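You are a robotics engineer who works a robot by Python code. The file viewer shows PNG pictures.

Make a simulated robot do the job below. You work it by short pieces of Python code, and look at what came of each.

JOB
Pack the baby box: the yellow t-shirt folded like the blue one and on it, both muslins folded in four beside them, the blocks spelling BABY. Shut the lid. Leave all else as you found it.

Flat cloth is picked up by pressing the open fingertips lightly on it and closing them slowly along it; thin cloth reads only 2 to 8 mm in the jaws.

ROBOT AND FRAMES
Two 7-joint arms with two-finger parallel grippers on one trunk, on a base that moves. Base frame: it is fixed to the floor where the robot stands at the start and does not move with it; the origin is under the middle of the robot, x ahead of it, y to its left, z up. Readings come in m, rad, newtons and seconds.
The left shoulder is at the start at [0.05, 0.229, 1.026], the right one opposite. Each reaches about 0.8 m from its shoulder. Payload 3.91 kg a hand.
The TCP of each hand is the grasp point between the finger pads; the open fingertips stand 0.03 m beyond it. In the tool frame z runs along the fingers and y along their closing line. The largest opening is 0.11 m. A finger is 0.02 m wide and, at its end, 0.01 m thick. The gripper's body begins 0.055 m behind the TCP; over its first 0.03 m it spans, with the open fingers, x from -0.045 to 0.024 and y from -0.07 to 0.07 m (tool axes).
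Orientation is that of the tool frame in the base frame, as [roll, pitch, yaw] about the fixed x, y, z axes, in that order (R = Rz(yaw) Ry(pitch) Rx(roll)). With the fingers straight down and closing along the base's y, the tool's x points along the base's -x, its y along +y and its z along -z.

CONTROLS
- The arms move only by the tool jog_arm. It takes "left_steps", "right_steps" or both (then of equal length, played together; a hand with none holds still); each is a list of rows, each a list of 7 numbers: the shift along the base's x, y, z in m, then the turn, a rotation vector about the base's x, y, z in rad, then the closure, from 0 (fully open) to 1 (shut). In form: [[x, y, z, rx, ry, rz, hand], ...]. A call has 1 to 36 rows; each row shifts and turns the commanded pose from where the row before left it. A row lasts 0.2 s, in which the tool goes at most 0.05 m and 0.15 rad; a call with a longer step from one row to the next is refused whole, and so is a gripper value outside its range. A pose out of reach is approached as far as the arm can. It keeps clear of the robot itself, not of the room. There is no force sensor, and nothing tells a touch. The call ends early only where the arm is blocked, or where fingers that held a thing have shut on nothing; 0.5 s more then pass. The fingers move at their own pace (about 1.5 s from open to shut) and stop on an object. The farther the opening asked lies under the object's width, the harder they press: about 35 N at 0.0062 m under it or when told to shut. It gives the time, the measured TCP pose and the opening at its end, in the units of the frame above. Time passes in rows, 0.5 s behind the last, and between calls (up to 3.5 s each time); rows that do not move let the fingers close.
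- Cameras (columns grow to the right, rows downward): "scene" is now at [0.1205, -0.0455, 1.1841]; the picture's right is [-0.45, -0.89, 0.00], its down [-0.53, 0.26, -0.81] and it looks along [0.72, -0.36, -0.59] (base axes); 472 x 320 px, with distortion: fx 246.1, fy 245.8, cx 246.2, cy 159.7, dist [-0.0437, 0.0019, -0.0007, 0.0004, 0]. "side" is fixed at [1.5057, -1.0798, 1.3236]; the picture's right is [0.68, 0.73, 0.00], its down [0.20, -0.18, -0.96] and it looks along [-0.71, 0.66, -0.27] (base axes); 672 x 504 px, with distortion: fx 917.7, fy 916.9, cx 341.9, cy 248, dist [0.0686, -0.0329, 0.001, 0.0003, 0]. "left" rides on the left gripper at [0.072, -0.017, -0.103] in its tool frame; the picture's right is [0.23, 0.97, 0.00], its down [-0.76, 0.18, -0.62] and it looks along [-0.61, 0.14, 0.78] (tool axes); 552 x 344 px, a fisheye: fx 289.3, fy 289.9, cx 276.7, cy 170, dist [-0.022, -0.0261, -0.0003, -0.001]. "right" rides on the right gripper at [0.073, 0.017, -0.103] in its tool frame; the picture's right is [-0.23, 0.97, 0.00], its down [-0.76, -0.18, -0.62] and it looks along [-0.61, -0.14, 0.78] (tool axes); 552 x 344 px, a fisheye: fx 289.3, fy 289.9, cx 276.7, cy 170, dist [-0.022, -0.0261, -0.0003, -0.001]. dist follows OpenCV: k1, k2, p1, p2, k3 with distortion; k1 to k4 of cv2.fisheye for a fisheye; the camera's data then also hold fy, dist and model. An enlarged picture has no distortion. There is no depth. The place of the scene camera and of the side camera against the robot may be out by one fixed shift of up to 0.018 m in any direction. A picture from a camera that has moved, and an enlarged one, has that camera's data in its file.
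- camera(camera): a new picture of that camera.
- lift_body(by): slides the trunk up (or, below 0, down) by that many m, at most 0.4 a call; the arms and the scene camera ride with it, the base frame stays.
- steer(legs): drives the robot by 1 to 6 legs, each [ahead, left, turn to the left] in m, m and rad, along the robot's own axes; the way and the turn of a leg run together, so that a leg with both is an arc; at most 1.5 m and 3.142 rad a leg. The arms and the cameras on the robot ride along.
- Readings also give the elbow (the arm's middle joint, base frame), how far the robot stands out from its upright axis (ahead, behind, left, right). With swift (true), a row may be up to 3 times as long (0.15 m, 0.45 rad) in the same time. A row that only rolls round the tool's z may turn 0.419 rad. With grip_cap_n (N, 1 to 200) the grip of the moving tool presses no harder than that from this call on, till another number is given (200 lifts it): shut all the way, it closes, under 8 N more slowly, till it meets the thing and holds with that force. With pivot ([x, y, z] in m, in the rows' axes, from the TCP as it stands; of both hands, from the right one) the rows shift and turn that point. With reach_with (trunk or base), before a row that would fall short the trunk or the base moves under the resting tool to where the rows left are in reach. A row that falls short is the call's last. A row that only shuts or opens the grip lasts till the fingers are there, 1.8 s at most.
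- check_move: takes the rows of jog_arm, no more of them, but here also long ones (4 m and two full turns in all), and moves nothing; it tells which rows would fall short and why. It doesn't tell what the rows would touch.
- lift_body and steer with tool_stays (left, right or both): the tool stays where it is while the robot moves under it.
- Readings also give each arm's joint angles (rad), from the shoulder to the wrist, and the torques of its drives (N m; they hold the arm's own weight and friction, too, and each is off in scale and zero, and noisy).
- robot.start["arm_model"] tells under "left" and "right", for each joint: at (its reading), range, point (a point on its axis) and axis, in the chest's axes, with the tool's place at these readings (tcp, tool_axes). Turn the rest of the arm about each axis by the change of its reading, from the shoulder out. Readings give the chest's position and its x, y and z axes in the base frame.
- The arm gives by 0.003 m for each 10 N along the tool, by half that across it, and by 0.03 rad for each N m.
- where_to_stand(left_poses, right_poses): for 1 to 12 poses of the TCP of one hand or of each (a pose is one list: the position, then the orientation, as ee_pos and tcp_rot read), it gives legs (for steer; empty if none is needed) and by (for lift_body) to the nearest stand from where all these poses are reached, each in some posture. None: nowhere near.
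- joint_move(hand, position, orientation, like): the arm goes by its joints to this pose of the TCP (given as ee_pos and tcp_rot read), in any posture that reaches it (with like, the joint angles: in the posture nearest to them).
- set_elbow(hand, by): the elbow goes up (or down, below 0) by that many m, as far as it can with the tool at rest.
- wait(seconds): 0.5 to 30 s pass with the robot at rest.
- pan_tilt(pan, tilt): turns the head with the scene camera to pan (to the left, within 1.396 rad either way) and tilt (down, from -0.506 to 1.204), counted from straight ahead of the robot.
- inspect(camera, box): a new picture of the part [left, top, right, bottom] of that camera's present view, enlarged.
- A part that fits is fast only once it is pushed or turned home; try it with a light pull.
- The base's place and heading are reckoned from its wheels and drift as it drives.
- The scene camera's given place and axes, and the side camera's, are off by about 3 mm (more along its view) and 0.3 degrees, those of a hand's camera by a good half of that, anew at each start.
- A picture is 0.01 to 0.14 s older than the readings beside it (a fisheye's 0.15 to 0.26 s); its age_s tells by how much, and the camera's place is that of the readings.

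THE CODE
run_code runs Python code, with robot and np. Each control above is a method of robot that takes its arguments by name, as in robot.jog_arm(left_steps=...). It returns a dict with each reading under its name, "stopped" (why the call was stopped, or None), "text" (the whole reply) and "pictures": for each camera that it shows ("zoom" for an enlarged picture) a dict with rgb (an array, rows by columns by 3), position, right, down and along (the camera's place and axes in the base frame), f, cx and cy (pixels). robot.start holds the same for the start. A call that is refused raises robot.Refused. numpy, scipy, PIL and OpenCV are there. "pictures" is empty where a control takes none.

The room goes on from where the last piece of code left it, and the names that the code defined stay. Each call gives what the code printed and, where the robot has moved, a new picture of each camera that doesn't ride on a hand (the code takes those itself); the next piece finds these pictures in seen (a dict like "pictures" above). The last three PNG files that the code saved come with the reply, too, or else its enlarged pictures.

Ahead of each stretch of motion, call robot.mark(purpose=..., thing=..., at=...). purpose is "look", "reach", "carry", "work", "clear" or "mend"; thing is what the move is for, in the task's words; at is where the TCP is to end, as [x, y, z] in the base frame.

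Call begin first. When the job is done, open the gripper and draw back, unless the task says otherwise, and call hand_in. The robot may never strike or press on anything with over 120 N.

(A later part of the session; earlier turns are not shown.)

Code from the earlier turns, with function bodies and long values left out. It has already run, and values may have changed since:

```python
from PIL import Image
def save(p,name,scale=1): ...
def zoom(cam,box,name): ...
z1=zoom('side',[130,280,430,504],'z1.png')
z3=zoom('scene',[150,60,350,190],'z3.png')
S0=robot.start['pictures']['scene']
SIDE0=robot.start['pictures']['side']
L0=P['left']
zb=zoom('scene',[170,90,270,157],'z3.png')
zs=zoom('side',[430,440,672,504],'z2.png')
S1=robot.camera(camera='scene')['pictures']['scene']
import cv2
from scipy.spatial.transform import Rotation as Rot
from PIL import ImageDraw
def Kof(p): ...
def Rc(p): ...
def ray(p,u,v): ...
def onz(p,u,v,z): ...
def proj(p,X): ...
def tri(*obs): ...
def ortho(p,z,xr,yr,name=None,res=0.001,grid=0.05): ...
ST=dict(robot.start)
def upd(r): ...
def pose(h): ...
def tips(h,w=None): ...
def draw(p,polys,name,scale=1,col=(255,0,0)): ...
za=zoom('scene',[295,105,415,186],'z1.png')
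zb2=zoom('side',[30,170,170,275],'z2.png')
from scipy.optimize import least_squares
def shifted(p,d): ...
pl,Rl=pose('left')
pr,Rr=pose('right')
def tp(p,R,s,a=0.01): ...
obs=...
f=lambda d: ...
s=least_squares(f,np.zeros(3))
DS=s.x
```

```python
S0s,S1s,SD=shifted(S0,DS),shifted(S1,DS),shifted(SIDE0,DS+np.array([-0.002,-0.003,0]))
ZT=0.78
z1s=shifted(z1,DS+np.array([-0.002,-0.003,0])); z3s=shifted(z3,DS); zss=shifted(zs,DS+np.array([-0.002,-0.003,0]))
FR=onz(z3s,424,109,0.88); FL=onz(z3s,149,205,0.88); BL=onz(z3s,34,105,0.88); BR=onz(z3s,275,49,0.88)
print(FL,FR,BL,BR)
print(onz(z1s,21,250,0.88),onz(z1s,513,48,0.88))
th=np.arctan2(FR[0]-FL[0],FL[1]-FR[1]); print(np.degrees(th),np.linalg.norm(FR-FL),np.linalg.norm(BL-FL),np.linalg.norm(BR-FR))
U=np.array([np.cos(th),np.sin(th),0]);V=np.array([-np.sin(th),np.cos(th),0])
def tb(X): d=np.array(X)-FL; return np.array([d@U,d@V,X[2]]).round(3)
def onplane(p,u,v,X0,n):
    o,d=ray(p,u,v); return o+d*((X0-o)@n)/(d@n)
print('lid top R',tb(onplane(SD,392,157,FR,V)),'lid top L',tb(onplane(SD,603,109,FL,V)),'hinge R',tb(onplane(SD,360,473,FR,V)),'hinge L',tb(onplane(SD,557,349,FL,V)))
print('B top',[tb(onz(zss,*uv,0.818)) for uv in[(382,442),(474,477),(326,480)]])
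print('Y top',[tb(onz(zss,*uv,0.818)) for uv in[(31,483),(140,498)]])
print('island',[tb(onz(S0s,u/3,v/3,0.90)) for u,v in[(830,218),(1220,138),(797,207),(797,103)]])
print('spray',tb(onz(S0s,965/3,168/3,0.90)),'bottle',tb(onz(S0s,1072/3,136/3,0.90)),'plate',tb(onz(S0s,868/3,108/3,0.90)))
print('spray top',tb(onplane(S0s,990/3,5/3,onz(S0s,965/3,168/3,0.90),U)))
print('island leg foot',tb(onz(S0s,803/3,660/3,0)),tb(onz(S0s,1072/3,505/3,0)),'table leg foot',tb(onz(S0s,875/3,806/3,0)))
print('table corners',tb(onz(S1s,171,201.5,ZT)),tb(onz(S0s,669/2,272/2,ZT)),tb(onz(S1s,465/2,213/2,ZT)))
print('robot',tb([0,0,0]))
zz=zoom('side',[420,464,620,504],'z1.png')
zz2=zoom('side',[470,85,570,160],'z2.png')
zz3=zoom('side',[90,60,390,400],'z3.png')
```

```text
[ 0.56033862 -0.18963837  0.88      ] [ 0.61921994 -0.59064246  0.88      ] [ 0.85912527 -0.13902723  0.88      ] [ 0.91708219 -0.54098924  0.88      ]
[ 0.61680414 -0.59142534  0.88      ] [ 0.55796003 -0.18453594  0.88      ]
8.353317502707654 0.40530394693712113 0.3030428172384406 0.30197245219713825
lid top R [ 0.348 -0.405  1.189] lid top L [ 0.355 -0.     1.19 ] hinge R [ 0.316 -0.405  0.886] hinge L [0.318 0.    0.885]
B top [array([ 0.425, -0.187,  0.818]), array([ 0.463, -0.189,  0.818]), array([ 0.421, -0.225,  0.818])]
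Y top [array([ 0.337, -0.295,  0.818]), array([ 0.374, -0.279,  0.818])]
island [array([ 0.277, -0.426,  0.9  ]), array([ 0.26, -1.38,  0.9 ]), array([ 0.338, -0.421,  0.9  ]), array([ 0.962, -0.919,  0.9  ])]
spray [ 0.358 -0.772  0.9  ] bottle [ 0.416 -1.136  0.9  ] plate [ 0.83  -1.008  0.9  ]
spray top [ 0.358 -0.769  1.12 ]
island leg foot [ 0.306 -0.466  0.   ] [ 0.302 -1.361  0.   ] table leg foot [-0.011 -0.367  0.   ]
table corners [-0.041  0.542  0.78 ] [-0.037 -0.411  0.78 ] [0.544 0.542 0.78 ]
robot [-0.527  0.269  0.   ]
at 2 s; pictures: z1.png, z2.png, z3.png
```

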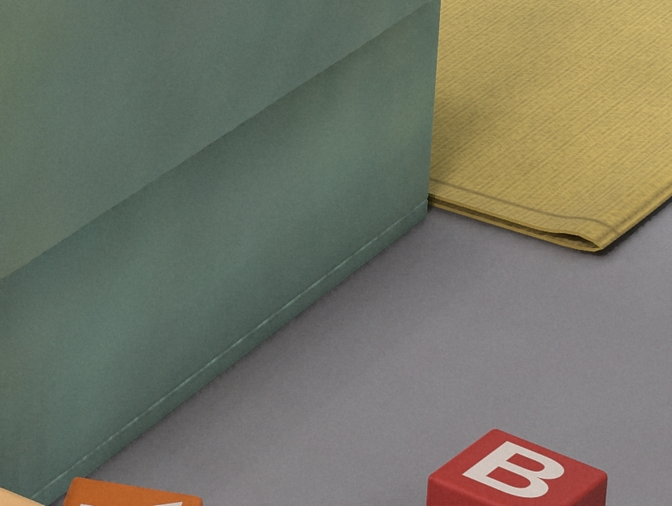

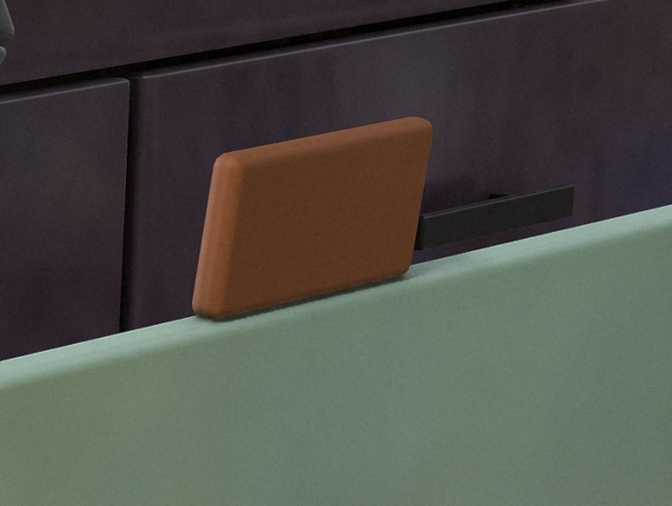

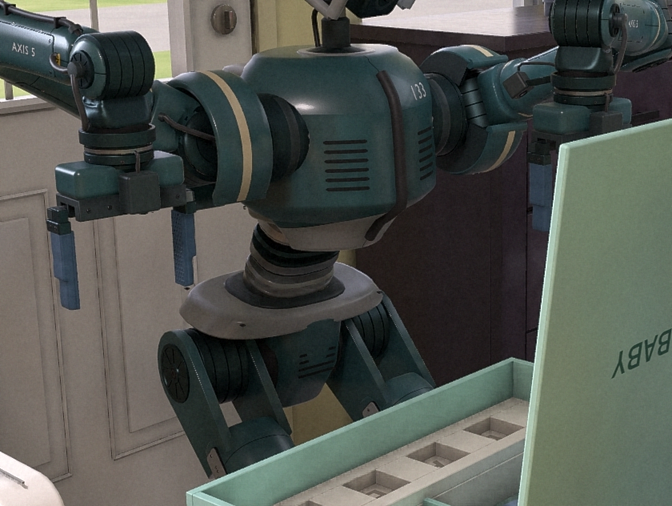

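```python
def scene(name=None,scale=2):
    p=robot.camera(camera='scene')['pictures']['scene']
    if name: save(p,name,scale)
    return p
robot.mark(purpose='look',thing='the table and the floor in front of the base',at=[0.482,-0.0065,1.185])
r=upd(robot.lift_body(by=0.18)); print(r['text'])
r=upd(robot.pan_tilt(pan=0.1,tilt=1.1))
S2=scene('scene.png')
```

```text
time_s: 4.4
left_ee_pos: [0.4821, -0.0062, 1.1847]
left_tcp_rot: [-3.136, 0.002, -3.135]
left_gripper_width: 0.11
left_joint angles: [1.993, 0.14, -1.648, 1.243, 1.972, -1.684, 1.117]
left_joint torques: [12.87, 0.92, 6.45, -3.88, 0.01, -0.13, -0.16]
left_elbow: [0.3329, 0.2519, 1.331]
right_ee_pos: [0.3269, -0.4778, 1.1605]
right_tcp_rot: [-3.14, -0.002, 3.133]
right_gripper_width: 0.11
right_joint angles: [0.265, 2.124, -0.236, 1.85, 2.1, -1.494, 0.126]
right_joint torques: [5.43, 11.74, 4.84, -2.57, 0.11, -0.19, 0.01]
right_elbow: [0.0271, -0.4951, 1.3641]
trunk travel left (down, up): [-0.426, 0.077]
robot x, y, heading: [-0.0007, -0.0033, -0.0]
stands out: [0.53, 0.3, 0.31, 0.56]
chest position: [0.0002, 0.0002, 1.2059]
chest axes: [[1.0, 0.0, -0.0001], [0.0, 1.0, 0.0], [0.0001, 0.0, 1.0]]
head pan, tilt: [0.349, 0.602]
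at 6 s; pictures: scene, side, scene.png
```

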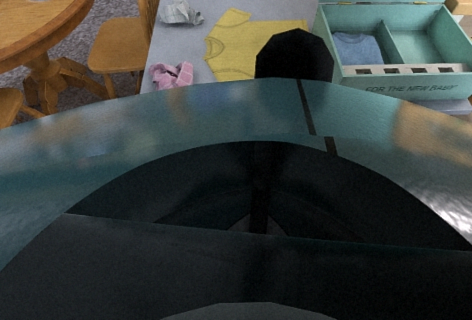

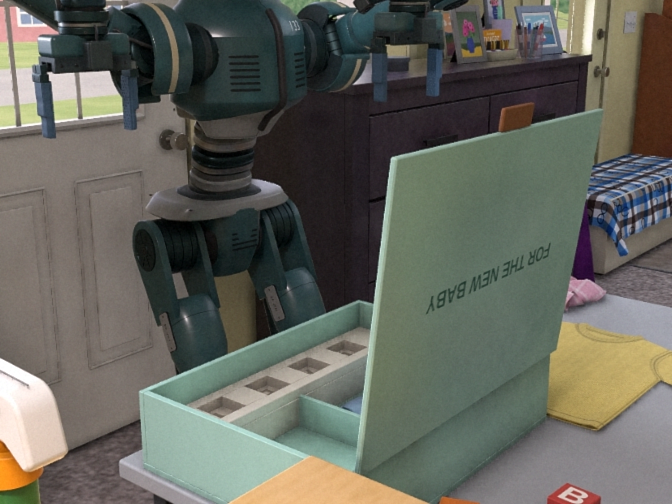

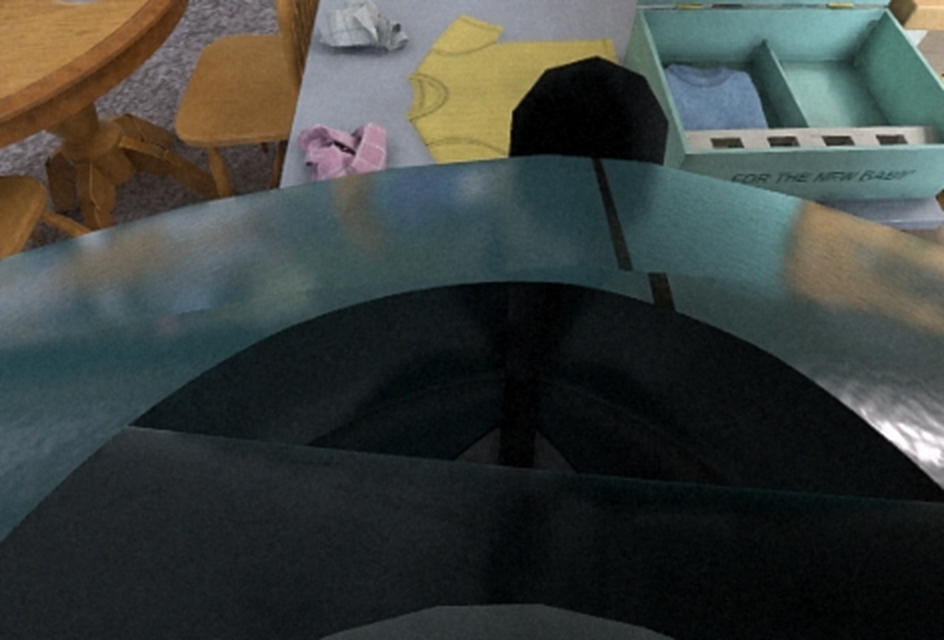

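```python
print({k:v for k,v in S2.items() if k!='rgb'})
zblue=zoom('scene',[315,15,410,80],'z1.png')
zsock=zoom('scene',[335,45,472,110],'z2.png')
zl=zoom('side',[110,150,350,400],'z3.png')
```

```text
{'position': array([0.1002, 0.007 , 1.3225]), 'right': array([ 0.098 , -0.9952,  0.    ]), 'down': array([-0.887 , -0.0874, -0.4533]), 'along': array([ 0.4512,  0.0444, -0.8913]), 'f': 246.1, 'cx': 246.2, 'cy': 159.7, 'fy': 245.8, 'dist': array([-0.0437,  0.0019, -0.0007,  0.0004,  0.    ]), 'model': 'radial', 'age_s': 0.041}
at 6 s; pictures: z1.png, z2.png, z3.png
```

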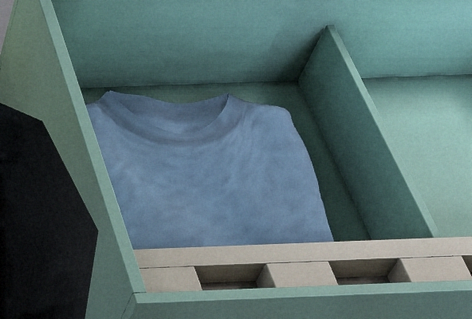

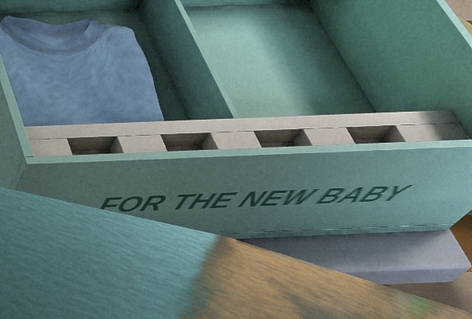

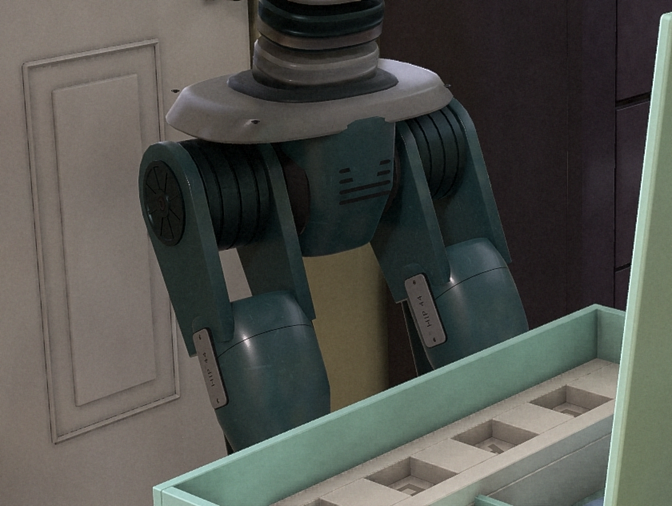

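```python
FL0=FL.copy(); th0=th
class F: pass
FRM=F(); FRM.o=FL.copy(); FRM.o[2]=0; FRM.th=th
def RB(): return Rot.from_euler('z',FRM.th).as_matrix()
def W(X): return np.array(X,float)@RB().T+FRM.o      # box frame -> base
def B(X): return (np.array(X,float)-FRM.o)@RB()      # base -> box frame
def inbox(p,d=None):
    q=dict(p); d=np.zeros(3) if d is None else d
    q['position']=B(np.array(p['position'])+d)
    for k in('right','down','along'): q[k]=np.array(p[k])@RB()
    return q
DSD=DS+np.array([-0.002,-0.003,0])
bS0,bS1,bS2,bL0=inbox(S0,DS),inbox(S1,DS),inbox(S2,DS),inbox(L0)
bblue=inbox(zblue,DS); bzb=inbox(zb,DS); bz1=inbox(z1,DSD); bsock=inbox(zsock,DS)
print('collar L',tri((bblue,108,91),(bzb,111,149)),'collar R',tri((bblue,230,93),(bzb,221,121)))
print('divider top back',tri((bblue,328,26),(bzb,274,53)))
ortho(bblue,0.80,(0.05,0.32),(-0.25,0.02),'o1.png',res=0.0004,grid=0.02)
ortho(bS1,0.783,(-0.06,0.56),(-0.05,0.58),'o2.png',res=0.0007)
ortho(bz1,0.85,(-0.02,0.14),(-0.42,0.02),'o3.png',res=0.0004,grid=0.02)
```

```text
collar L (array([ 0.2836, -0.0717,  0.7966]), [0.0004, 0.0004]) collar R (array([ 0.2752, -0.1569,  0.7981]), [0.0008, 0.0008])
divider top back (array([ 0.3045, -0.2222,  0.8259]), [0.001, 0.001])
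at 6 s; pictures: o1.png, o2.png, o3.png
```

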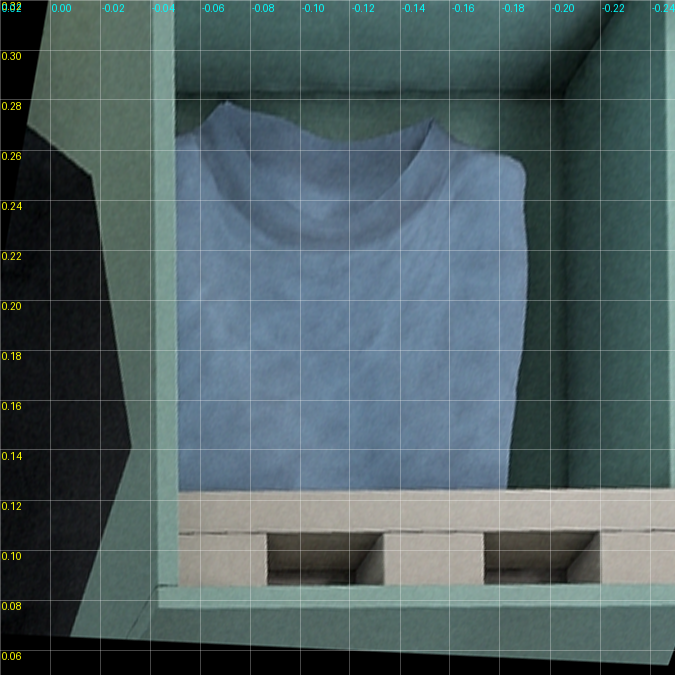

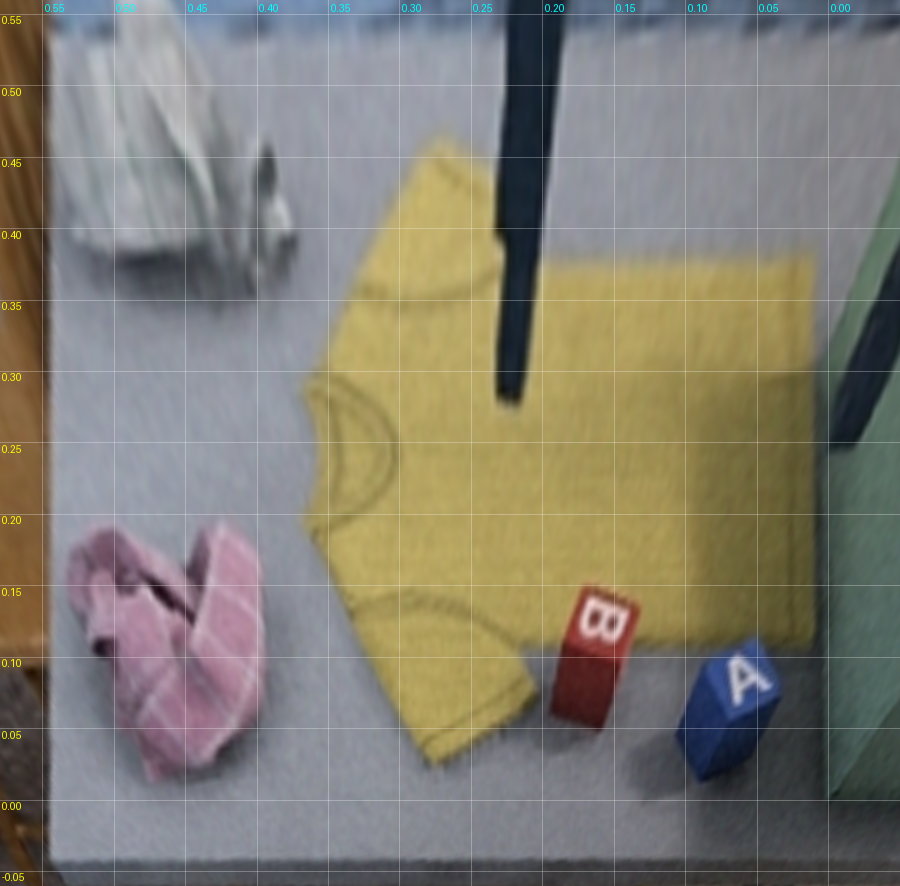

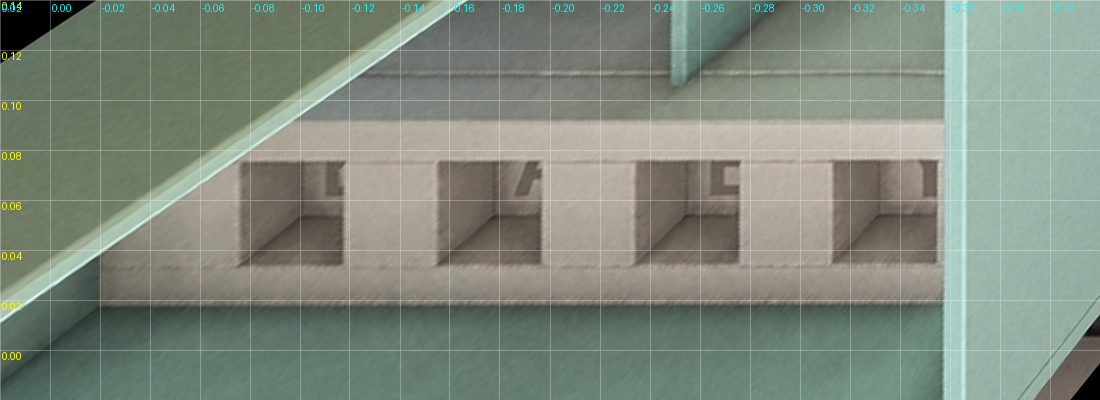

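```python
print('left leg foot',onz(bL0,713/2,40/2,0),'right',onz(bL0,272/2,24/2,0))
FRM0=(FRM.o.copy(),FRM.th)
def side_b(p):
    o,t=FRM.o.copy(),FRM.th; FRM.o,FRM.th=FRM0[0].copy(),FRM0[1]
    q=inbox(p,DSD); FRM.o,FRM.th=o,t; return q
AM=robot.start['arm_model']
def fk(h,q):
    m=AM[h]; R=np.eye(3); t=np.zeros(3); pts=[];axs=[]
    for i in range(7):
        p=R@np.array(m['point'][i])+t; a=R@np.array(m['axis'][i]); pts.append(p);axs.append(a)
        Ri=Rot.from_rotvec(a/np.linalg.norm(a)*(q[i]-m['at'][i])).as_matrix()
        R=Ri@R; t=Ri@(t-p)+p
    return R@np.array(m['tcp'])+t, R@np.array(m['tool_axes']).T, np.array(pts),np.array(axs)
for h in('left','right'):
    p,R,pts,ax=fk(h,ST[h+'_joint angles']); print(p+ST['chest position'],ST[h+'_ee_pos'])
    print(np.linalg.norm(pts[3]-pts[1]),np.linalg.norm(pts[5]-pts[3]),np.linalg.norm(p-pts[5]))
def leg_to(u,v,hd=0):
    x,y,t=ST['robot x, y, heading']; T=W([u,v,0]); dt=FRM.th+hd-t
    d=Rot.from_euler('z',-t).as_matrix()[:2,:2]@(T[:2]-[x,y])
    if abs(dt)>1e-6:
        s,c=np.sin(dt)/dt,(1-np.cos(dt))/dt; d=np.linalg.solve([[s,-c],[c,s]],d)
    return [float(d[0]),float(d[1]),float(dt)]
print(leg_to(-0.25,0.15))
print(robot.mark.__doc__, robot.jog_arm.__doc__)
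```

```text
left leg foot [0.0012231  0.49896728 0.        ] right [ 0.00422517 -0.3724841   0.        ]
[ 0.48215964 -0.00571993  1.18480347] [0.4819, -0.0063, 1.1852]
0.3106295706244463 0.30064593925486566 0.19000236840443888
[ 0.3271566  -0.47778148  1.16145063] [0.3268, -0.4778, 1.1614]
0.31069549439075483 0.3007354476897502 0.19000052631828213
[0.28596960825440076, -0.09539581755186072, 0.1457928938867189]
None None
at 6 s; pictures: none, as the robot has not moved
```

```python
robot.mark(purpose='reach',thing='yellow t-shirt',at=[float(x) for x in W([0.23,0.145,1.185])])
r=upd(robot.pan_tilt(pan=0.0,tilt=0.72))
r=upd(robot.steer(legs=[leg_to(-0.25,0.15)])); print(r['text'])
S3=scene('scene.png')
def boxlines():
    o=[[0,0,.88],[0.303,0,.88],[0.303,-.405,.88],[0,-.405,.88],[0,0,.88],[0,0,.78],[0.303,0,.78],[0.303,0,.88]]
    t=[[-.04,-.411,.78],[-.04,0,.78],[-.04,.25,.78],[-.04,.542,.78],[.25,.542,.78],[.544,.542,.78],[.544,.25,.78],[.544,0,.78]]
    def dens(P):
        P=np.array(P,float); return np.concatenate([np.linspace(P[i],P[i+1],8) for i in range(len(P)-1)])
    return [dens(o),dens(t)]
draw(inbox(S3,DS),boxlines(),'o1.png',2)
```

```text
time_s: 9.3
left_ee_pos: [0.7749, -0.014, 1.1849]
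left_tcp_rot: [-3.137, 0.002, -2.988]
left_gripper_width: 0.11
left_joint angles: [1.993, 0.14, -1.648, 1.241, 1.974, -1.686, 1.117]
left_joint torques: [12.49, 1.57, 5.87, -3.58, -0.12, -0.08, -0.16]
left_elbow: [0.5901, 0.2199, 1.3321]
right_ee_pos: [0.6904, -0.5028, 1.1612]
right_tcp_rot: [-3.14, -0.002, -3.004]
right_gripper_width: 0.11
right_joint angles: [0.265, 2.124, -0.234, 1.848, 2.1, -1.494, 0.126]
right_joint torques: [4.96, 10.81, 4.68, -2.53, -0.01, -0.13, 0.06]
right_elbow: [0.3962, -0.5639, 1.365]
trunk travel left (down, up): [-0.426, 0.077]
robot x, y, heading: [0.2975, -0.0777, 0.147]
stands out: [0.53, 0.3, 0.31, 0.56]
chest position: [0.2974, -0.0781, 1.2062]
chest axes: [[0.9892, 0.1463, -0.0005], [-0.1463, 0.9892, 0.0002], [0.0005, -0.0001, 1.0]]
head pan, tilt: [0.0, 0.721]
at 9 s; pictures: scene, side, scene.png, o1.png
```

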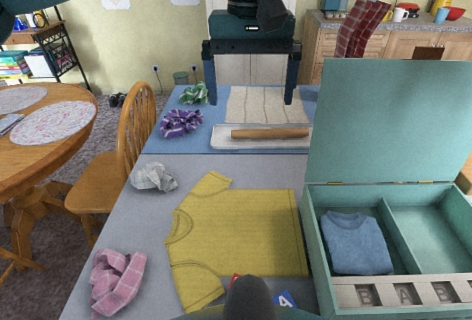

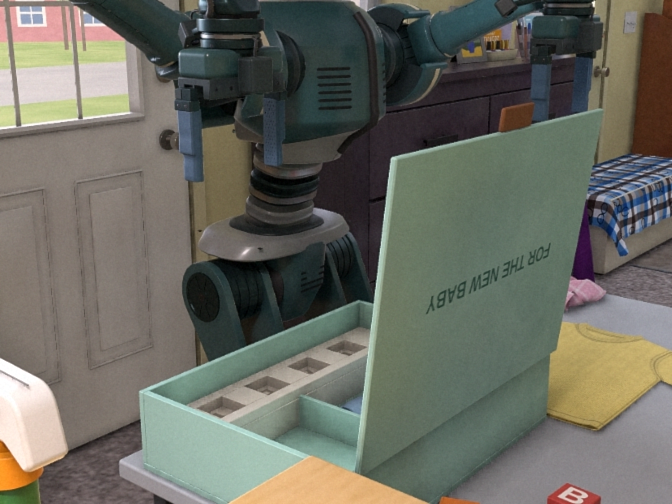

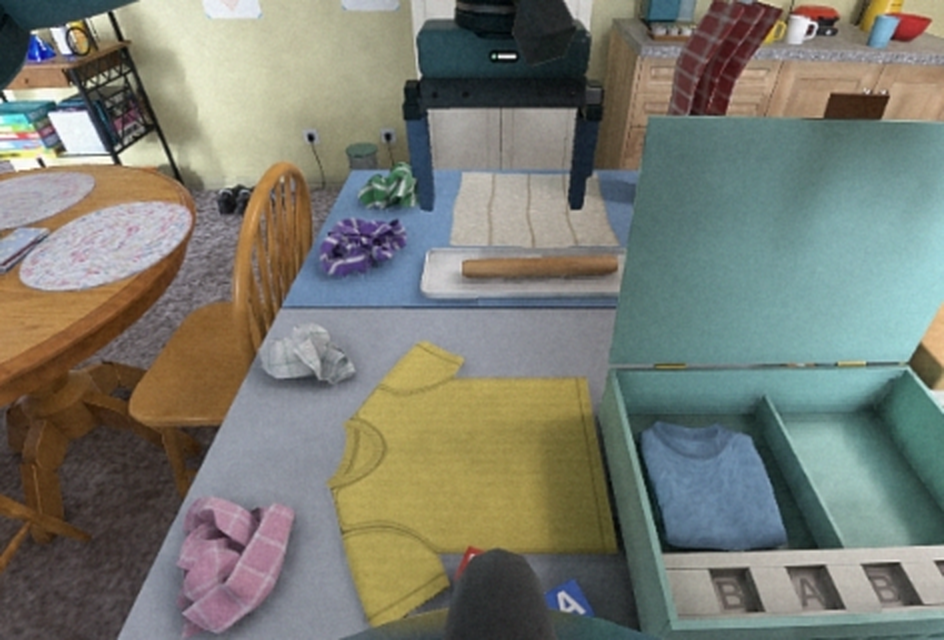

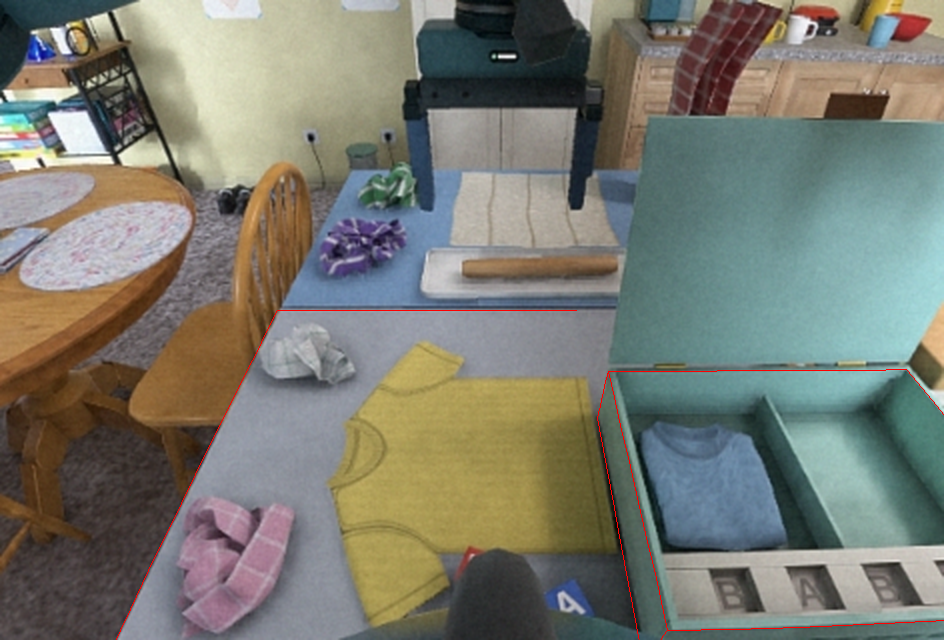

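```python
def Z(cam,box):
    p=robot.inspect(camera=cam,box=[int(b) for b in box])['pictures']['zoom']
    return inbox(p,DS) if cam=='scene' else side_b(p) if cam=='side' else inbox(p)
def C(cam):
    p=robot.camera(camera=cam)['pictures'][cam]
    return inbox(p,DS) if cam=='scene' else side_b(p) if cam=='side' else inbox(p)
def gridon(im,xr,yr,res,grid):
    I=Image.fromarray(im); d=ImageDraw.Draw(I,'RGBA')
    for gx in np.arange(np.ceil(xr[0]/grid),np.floor(xr[1]/grid)+1)*grid:
        r_=(xr[1]-gx)/res; d.line([(0,r_),(I.width,r_)],fill=(255,255,255,60)); d.text((2,r_),'%.2f'%gx,fill=(255,60,60,255))
    for gy in np.arange(np.ceil(yr[0]/grid),np.floor(yr[1]/grid)+1)*grid:
        c_=(yr[1]-gy)/res; d.line([(c_,0),(c_,I.height)],fill=(255,255,255,60)); d.text((c_+2,2),'%.2f'%gy,fill=(0,255,255,255))
    return I
def top(ur,vr,z=0.783,name='o1.png',res=0.0007,grid=0.05,n=2):
    full=C('scene'); im=ortho(full,z,ur,vr,None,res,0).copy()
    uv=proj(full,[[u,v,z] for u in np.linspace(*ur,5) for v in np.linspace(*vr,5)]); uv=uv[uv[:,0]>-900]
    l,t=np.clip(uv.min(0),0,[472,320]); r_,b_=np.clip(uv.max(0),0,[472,320])
    xs=np.linspace(l,r_,n+1); ys=np.linspace(t,b_,n+1)
    for i in range(n):
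        for j in range(n):
            p=Z('scene',[max(0,xs[i]-4),max(0,ys[j]-4),min(472,xs[i+1]+4),min(320,ys[j+1]+4)])
            o=ortho(p,z,ur,vr,None,res,0); q=dict(p); q['rgb']=np.full_like(p['rgb'],255)
            m=cv2.erode((ortho(q,z,ur,vr,None,res,0)[...,0]>250).astype(np.uint8),np.ones((3,3),np.uint8))>0
            im[m]=o[m]
    gridon(im,ur,vr,res,grid).save(name); return im
T0=top((-0.04,0.56),(-0.05,0.58))
bb=Z('scene',[305,200,415,285]); save(bb,'z1.png',2)
ortho(bb,0.80,(0.05,0.32),(-0.25,0.02),'o2.png',res=0.0004,grid=0.02);
```

```text
at 9 s; pictures: o1.png, z1.png, o2.png
```

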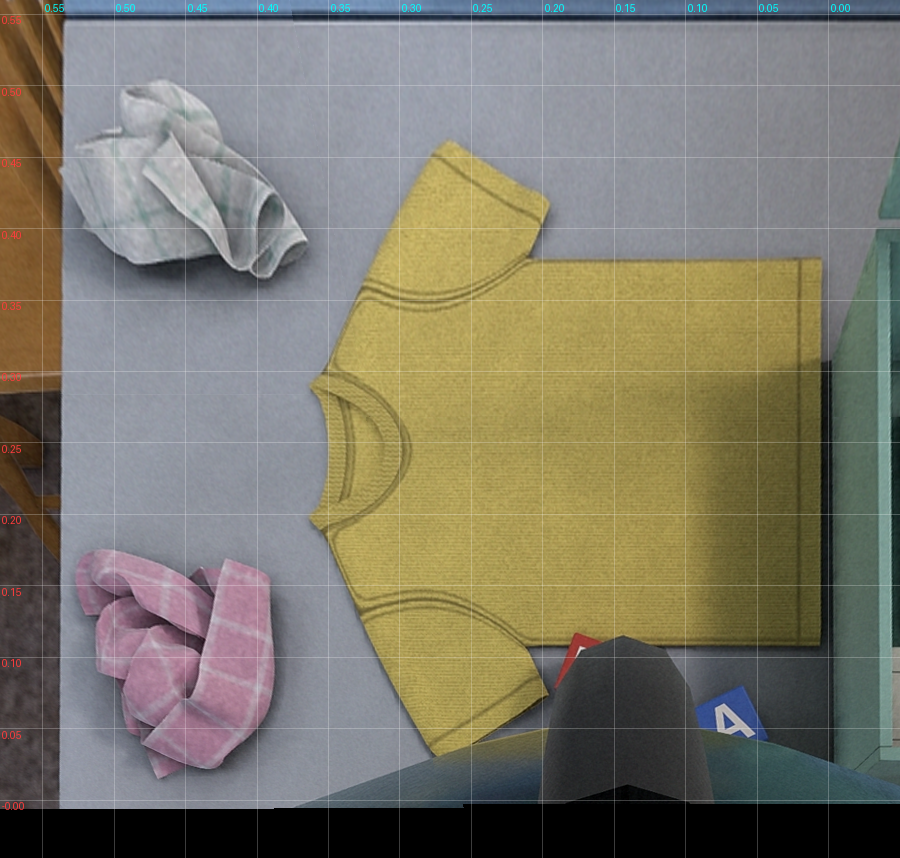

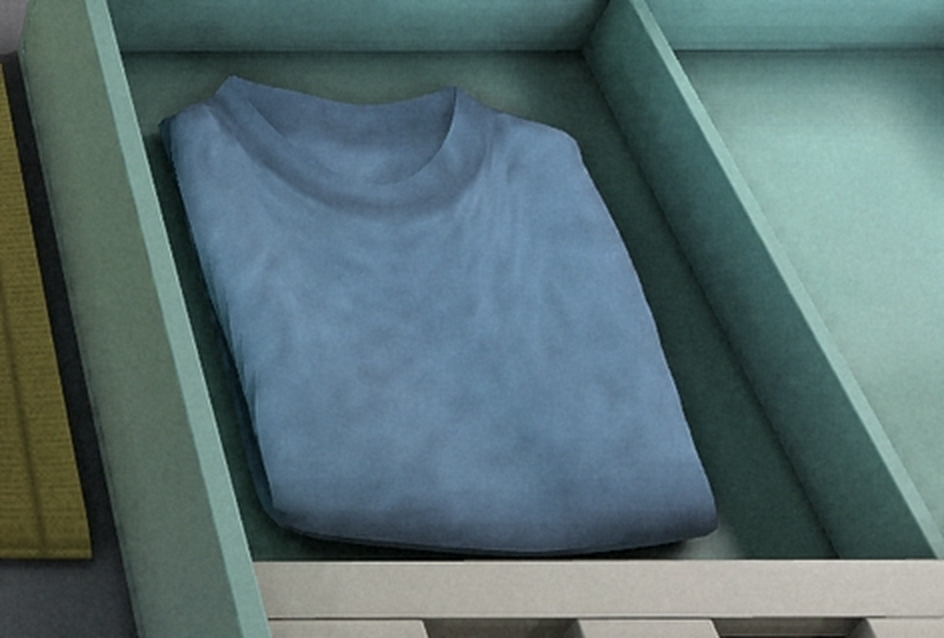

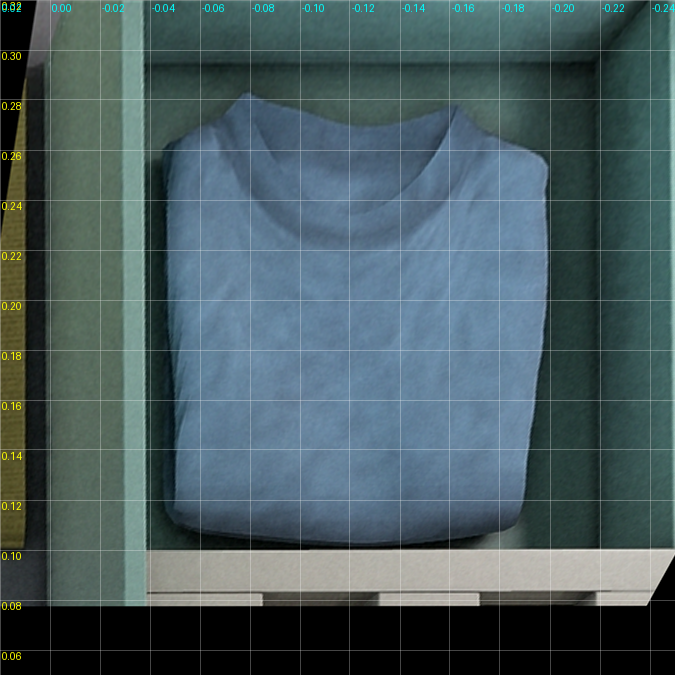

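```python
from scipy.interpolate import PchipInterpolator
from scipy.spatial.transform import Slerp
def Rt(psi,lean=0,ldir=0):
    # fingers down, camera side toward psi (deg, box frame); wrist leans by lean deg toward direction ldir
    a=np.radians(psi); R=np.array([[np.cos(a),np.sin(a),0],[np.sin(a),-np.cos(a),0],[0,0,-1.]]).T
    b=np.radians(ldir); return Rot.from_rotvec(np.radians(lean)*np.array([-np.sin(b),np.cos(b),0])).as_matrix()@R
def cl(w): return float(np.clip(1-w/0.11,0,1))
CMD={}
def sync(h,g=None):
    p,R=pose(h); CMD[h]=[p.copy(),R.copy(),(CMD[h][2] if h in CMD else 0.) if g is None else g]
sync('left',0.);sync('right',0.)
def bpose(h): p,R=pose(h); return B(p),RB().T@R
def cpose(h): return B(CMD[h][0]),RB().T@CMD[h][1]
def plan(wp,speed=0.2,rs=0.6,minrows=1):
    # wp: {hand:[(pos|None,R|None,grip|None),...]} in box frame, equal lengths
    hs=list(wp); n=len(wp[hs[0]]); K={}
    for h in hs:
        ps=[CMD[h][0]];Rs=[CMD[h][1]];gs=[CMD[h][2]]
        for w in wp[h]:
            p,R,g=(list(w)+[None]*3)[:3]
            ps.append(ps[-1] if p is None else W(p)); Rs.append(Rs[-1] if R is None else RB()@R); gs.append(gs[-1] if g is None else g)
        K[h]=(np.array(ps),Rot.from_matrix(np.array(Rs)),np.array(gs))
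    sp=np.broadcast_to(speed,(n,)); T=[0]
    for i in range(n):
        d=max(max(np.linalg.norm(K[h][0][i+1]-K[h][0][i])/sp[i],(K[h][1][i+1]*K[h][1][i].inv()).magnitude()/rs) for h in hs)
        T.append(T[-1]+max(d,0.05))
    T=np.array(T); N=max(minrows,int(np.ceil(T[-1]/0.2)))
    while True:
        ts=np.linspace(0,T[-1],N+1); out={}; ok=True
        for h in hs:
            P_=PchipInterpolator(T,K[h][0])(ts); R_=Slerp(T,K[h][1])(np.clip(ts,0,T[-1])); g_=np.interp(ts,T,K[h][2])
            dp=np.diff(P_,axis=0); dr=(R_[1:]*R_[:-1].inv()).as_rotvec()
            if np.linalg.norm(dp,axis=1).max()>0.049 or np.linalg.norm(dr,axis=1).max()>0.147: ok=False
            out[h]=np.c_[dp,dr,np.clip(g_[1:],0,1)]
        if ok: return out
        N+=1
def rep():
    for h in('left','right'):
        p,R=bpose(h); pc,Rc_=cpose(h)
        print(h,'at',p.round(4),'err mm',((p-pc)*1000).round(1),'rot %.3f'%Rot.from_matrix(R@Rc_.T).magnitude(),'w',ST[h+'_gripper_width'],'elbow',B(ST[h+'_elbow']).round(3),'q',np.round(ST[h+'_joint angles'],2),'tq',ST[h+'_joint torques'])
def run(rows,quiet=False,**kw):
    N=len(next(iter(rows.values()))); k=int(np.ceil(N/36)); cuts=np.linspace(0,N,k+1).astype(int)
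    for a,b in zip(cuts[:-1],cuts[1:]):
        r=upd(robot.jog_arm(**{h+'_steps':np.round(v[a:b],6).tolist() for h,v in rows.items()},**kw))
        for h,v in rows.items():
            for row in v[a:b]:
                CMD[h][0]=CMD[h][0]+row[:3]; CMD[h][1]=Rot.from_rotvec(row[3:6]).as_matrix()@CMD[h][1]; CMD[h][2]=row[6]
        if r['stopped']:
            print('STOPPED',r['text']); rep(); raise RuntimeError('stopped')
    if not quiet: rep()
    return r
def chk(rows):
    N=len(next(iter(rows.values()))); k=int(np.ceil(N/36)); o={}
    for h,v in rows.items():
        w=[]
        for i in range(0,N,k):
            R=Rot.identity()
            for row in v[i:i+k]: R=Rot.from_rotvec(row[3:6])*R
            w.append(list(v[i:i+k,:3].sum(0))+list(R.as_rotvec())+[v[i:i+k][-1,6]])
        o[h+'_steps']=np.round(w,6).tolist()
    t=robot.check_move(**o)['text']; print(N,'rows:',t); return t
def go(speed=0.2,rs=0.6,minrows=1,quiet=False,kw={},**wp): return run(plan(wp,speed,rs,minrows),quiet,**kw)
def test(speed=0.2,rs=0.6,**wp): return chk(plan(wp,speed,rs))
def mark(purpose,thing,at): robot.mark(purpose=purpose,thing=thing,at=[round(float(x),4) for x in W(at)])
UF=0.171
wp=dict(left=[((0.20,0.27,1.03),Rt(120),cl(0.07)),((UF,0.32,0.93),Rt(90),cl(0.04)),((UF,0.32,0.835),None,None)],
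        right=[((0.13,-0.06,1.04),Rt(120),cl(0.07)),((UF,0.062,0.95),Rt(90),cl(0.04)),((UF,0.062,0.835),None,None)])
test(**wp)
wp2={h:wp[h]+[((UF,v,1.10),),((0.03,v,1.10),),((0.33,v,0.82),)] for h,v in(('left',0.335),('right',0.077))}
test(**wp2)
```

```text
17 rows: right hand would fall short: row 12, 13, 14, 15, 16, 17 (row 12: joint 1, 2 at its end (1 is at the shoulder); short by 0.007 m and 0.017 rad; another posture of the arm reaches the last pose; with reach_with the robot looks for a place from which the rows are in reach)
68 rows: right hand would fall short: row 11, 12, 13, 14, 15, 16, 17, 18, 19, 20, 21, 22, 23, 24, 25, 26, 27, 28, 29, 30, 31, 32, 33, 34 (row 11: joint 1, 2 at its end (1 is at the shoulder); short by 0.025 m and 0.07 rad; another posture of the arm reaches the last pose; with reach_with the robot looks for a place from which the rows are in reach)
at 9 s; pictures: scene, side
```

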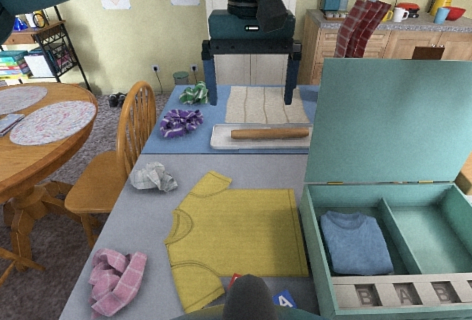

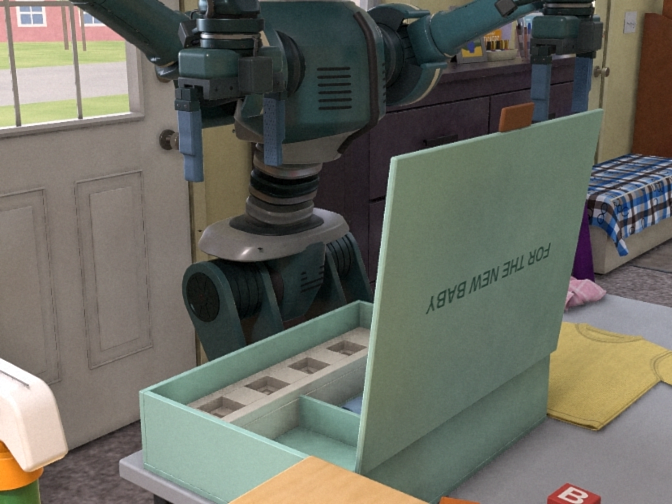

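```python
def chestT(): return np.array(ST['chest position'],float),np.array(ST['chest axes'],float).T
def ik(h,p,R,q0,elbow=None,base=None,wq=0.002):
    # p,R in box frame; base=(u,v,heading,zchest) or the present one
    if base is None: c,A=chestT(); c=B(c); A=RB().T@A
    else: c=np.array([base[0],base[1],base[3]]); A=Rot.from_euler('z',base[2]).as_matrix()
    pc=A.T@(np.array(p)-c); Rc_=A.T@R; rg=np.array(AM[h]['range']); q0=np.clip(q0,rg[:,0]+.03,rg[:,1]-.03)
    def f(q):
        a,b,pts,_=fk(h,q); e=[(a-pc),0.3*Rot.from_matrix(b@Rc_.T).as_rotvec(),wq*(q-q0)]
        if elbow is not None: e.append([0.05*(pts[3][2]+c[2]-elbow)])
        return np.concatenate(e)
    s=least_squares(f,q0,bounds=(rg[:,0]+.02,rg[:,1]-.02))
    a,b,pts,_=fk(h,s.x); return s.x,np.linalg.norm(s.fun[:6]),pts@A.T+c
def fkb(h,q):
    c,A=chestT(); a,b,pts,_=fk(h,q); return B(A@a+c),RB().T@A@b,B(pts@A.T+c)
q0=np.array(ST['right_joint angles'])
for ez in(1.1,1.2):
    q,e,pts=ik('right',(0.13,0.05,1.02),Rt(100),np.array([0.9,0.4,-1.2,1.5,1.5,-1.2,0.]),elbow=ez); print(q.round(2),round(e,4),pts[3].round(3))
    for s in np.linspace(0,1,9):
        a,b,pp=fkb('right',q0+(q-q0)*s); print('  ',a.round(3),b[:,2].round(2),'elbow',pp[3].round(3))
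```

```text
[ 1.14  0.53 -1.08  2.06  1.35 -1.96  2.79] 0.0001 [ 0.062 -0.221  1.1  ]
   [ 0.084 -0.329  1.161] [-0. -0. -1.] elbow [-0.216 -0.347  1.365]
   [ 0.078 -0.322  1.111] [-0.04  0.1  -0.99] elbow [-0.213 -0.374  1.307]
   [ 0.082 -0.296  1.065] [-0.09  0.18 -0.98] elbow [-0.196 -0.388  1.249]
   [ 0.093 -0.254  1.028] [-0.14  0.23 -0.96] elbow [-0.166 -0.39   1.195]
   [ 0.108 -0.2    1.003] [-0.18  0.24 -0.95] elbow [-0.125 -0.378  1.15 ]
   [ 0.122 -0.139  0.991] [-0.2   0.21 -0.96] elbow [-0.078 -0.354  1.117]
   [ 0.132 -0.075  0.992] [-0.18  0.15 -0.97] elbow [-0.028 -0.319  1.097]
   [ 0.135 -0.011  1.002] [-0.12  0.08 -0.99] elbow [ 0.02  -0.274  1.092]
   [0.13 0.05 1.02] [-0.  0. -1.] elbow [ 0.062 -0.221  1.1  ]
[ 1.53  0.62 -1.51  2.06  1.55 -1.62  2.83] 0.0001 [ 0.07  -0.244  1.195]
   [ 0.084 -0.329  1.161] [-0. -0. -1.] elbow [-0.216 -0.347  1.365]
   [ 0.079 -0.322  1.112] [-0.01  0.13 -0.99] elbow [-0.219 -0.373  1.308]
   [ 0.088 -0.292  1.067] [-0.03  0.24 -0.97] elbow [-0.203 -0.387  1.253]
   [ 0.104 -0.242  1.032] [-0.06  0.32 -0.95] elbow [-0.171 -0.39   1.204]
   [ 0.122 -0.181  1.012] [-0.1   0.35 -0.93] elbow [-0.126 -0.381  1.169]
   [ 0.135 -0.114  1.006] [-0.14  0.32 -0.94] elbow [-0.073 -0.361  1.149]
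   [ 0.14  -0.05   1.008] [-0.14  0.25 -0.96] elbow [-0.019 -0.33   1.148]
   [0.137 0.006 1.014] [-0.1   0.14 -0.99] elbow [ 0.031 -0.291  1.164]
   [0.13 0.05 1.02] [-0.  0. -1.] elbow [ 0.07  -0.244  1.195]
at 9 s; pictures: none, as the robot has not moved
```

```python
def jmove(h,p,R,like):
    r=upd(robot.joint_move(hand=h,position=W(p).round(4).tolist(),orientation=Rot.from_matrix(RB()@R).as_euler('xyz').round(4).tolist(),like=np.round(like,3).tolist()))
    CMD[h][0]=W(p);CMD[h][1]=RB()@R
    if r['stopped']: print('STOPPED',r['text'])
    rep(); return r
tgt=(0.15,0.05,1.02)
q,e,pts=ik('right',tgt,Rt(260),np.array([1.2,0.5,-1.2,2.0,1.4,-1.8,0.]),elbow=1.19); print(q.round(2),e)
print([fkb('right',q0+(q-q0)*s)[0].round(2).tolist() for s in np.linspace(0,1,6)])
mark('reach','yellow t-shirt',(UF,0.065,0.835))
jmove('right',tgt,Rt(260),q)
wp=dict(left=[((0.195,0.285,1.02),Rt(120),cl(0.07)),((UF,0.32,0.91),Rt(90),cl(0.04)),((UF,0.32,0.835),None,None)],
        right=[((0.165,0.06,0.96),Rt(266),cl(0.07)),((UF,0.065,0.89),Rt(270),cl(0.04)),((UF,0.065,0.835),None,None)])
test(**wp)
wp2={h:wp[h]+[((UF,v,1.10),),((0.03,v,1.10),),((0.335,v,0.82),)] for h,v in(('left',0.34),('right',0.085))}
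test(**wp2)
```

```text
[ 1.48  0.6  -1.46  1.98  1.53 -1.66 -0.02] 6.249171760263663e-06
[[0.08, -0.33, 1.16], [0.08, -0.31, 1.08], [0.11, -0.24, 1.03], [0.14, -0.14, 1.0], [0.15, -0.03, 1.01], [0.15, 0.05, 1.02]]
left at [0.238  0.1429 1.1852] err mm [0.2 0.3 0.3] rot 0.000 w 0.11 elbow [0.089 0.401 1.331] q [ 2.    0.14 -1.65  1.24  1.97 -1.69  1.12] tq [12.22, 1.25, 6.29, -3.09, -0.05, 0.04, -0.19]
right at [0.1509 0.0501 1.0198] err mm [ 0.9  0.1 -0.2] rot 0.004 w 0.11 elbow [ 0.073 -0.238  1.179] q [ 1.46  0.6  -1.43  1.98  1.52 -1.68 -0.02] tq [12.69, 0.9, 6.05, 1.13, -0.04, -0.05, 0.09]
16 rows: every row is in reach
66 rows: every row is in reach
at 13 s; pictures: scene, side
```

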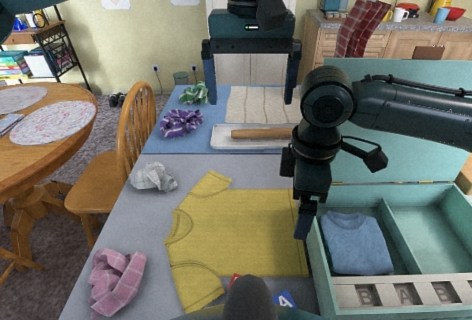

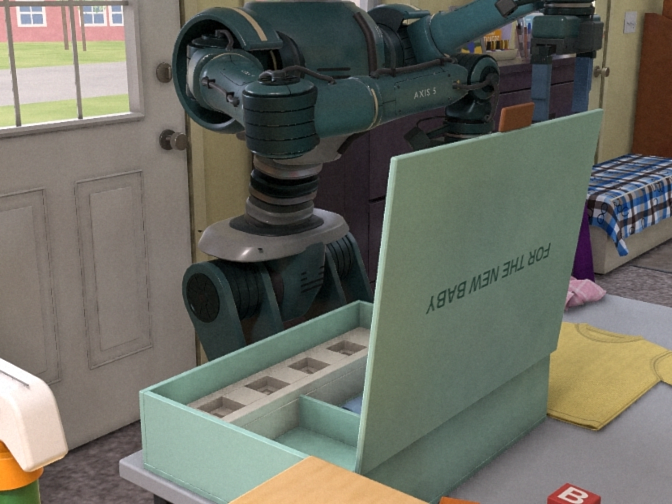

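```python
HR1=C('right'); 
mark('reach','yellow t-shirt',(UF,0.32,0.835))
go(**wp)
HL2=C('left');HR2=C('right');S4=C('scene')
def tipsb(h): return [B(np.array(t)) for t in tips(h)]
def pair(name='h.png',scale=1.6):
    a,b=C('left'),C('right')
    im=np.concatenate([a['rgb'],b['rgb']],0).astype(np.uint8); save({'rgb':im},name,scale); return a,b
pair()
zl=Z('scene',[130,170,250,280]);zr=Z('scene',[240,170,360,280])
draw(zl,tipsb('left'),'z1.png',2);draw(zr,tipsb('right'),'z2.png',2)
```

```text
left at [0.1702 0.32   0.835 ] err mm [-0.8  0.   0. ] rot 0.005 w 0.04 elbow [0.05  0.563 1.154] q [ 1.39  0.7  -1.93  1.8   1.31 -1.14 -0.39] tq [10.24, 1.14, 6.32, -0.37, -0.23, 0.02, -0.13]
right at [0.1711 0.0656 0.8346] err mm [ 0.1  0.6 -0.4] rot 0.004 w 0.04 elbow [ 0.067 -0.207  1.095] q [ 1.18  0.48 -1.65  1.7   1.18 -1.36 -0.3 ] tq [13.04, 0.06, 5.05, 2.79, -0.1, 0.03, 0.17]
at 16 s; pictures: scene, side, h.png, z1.png, z2.png
```

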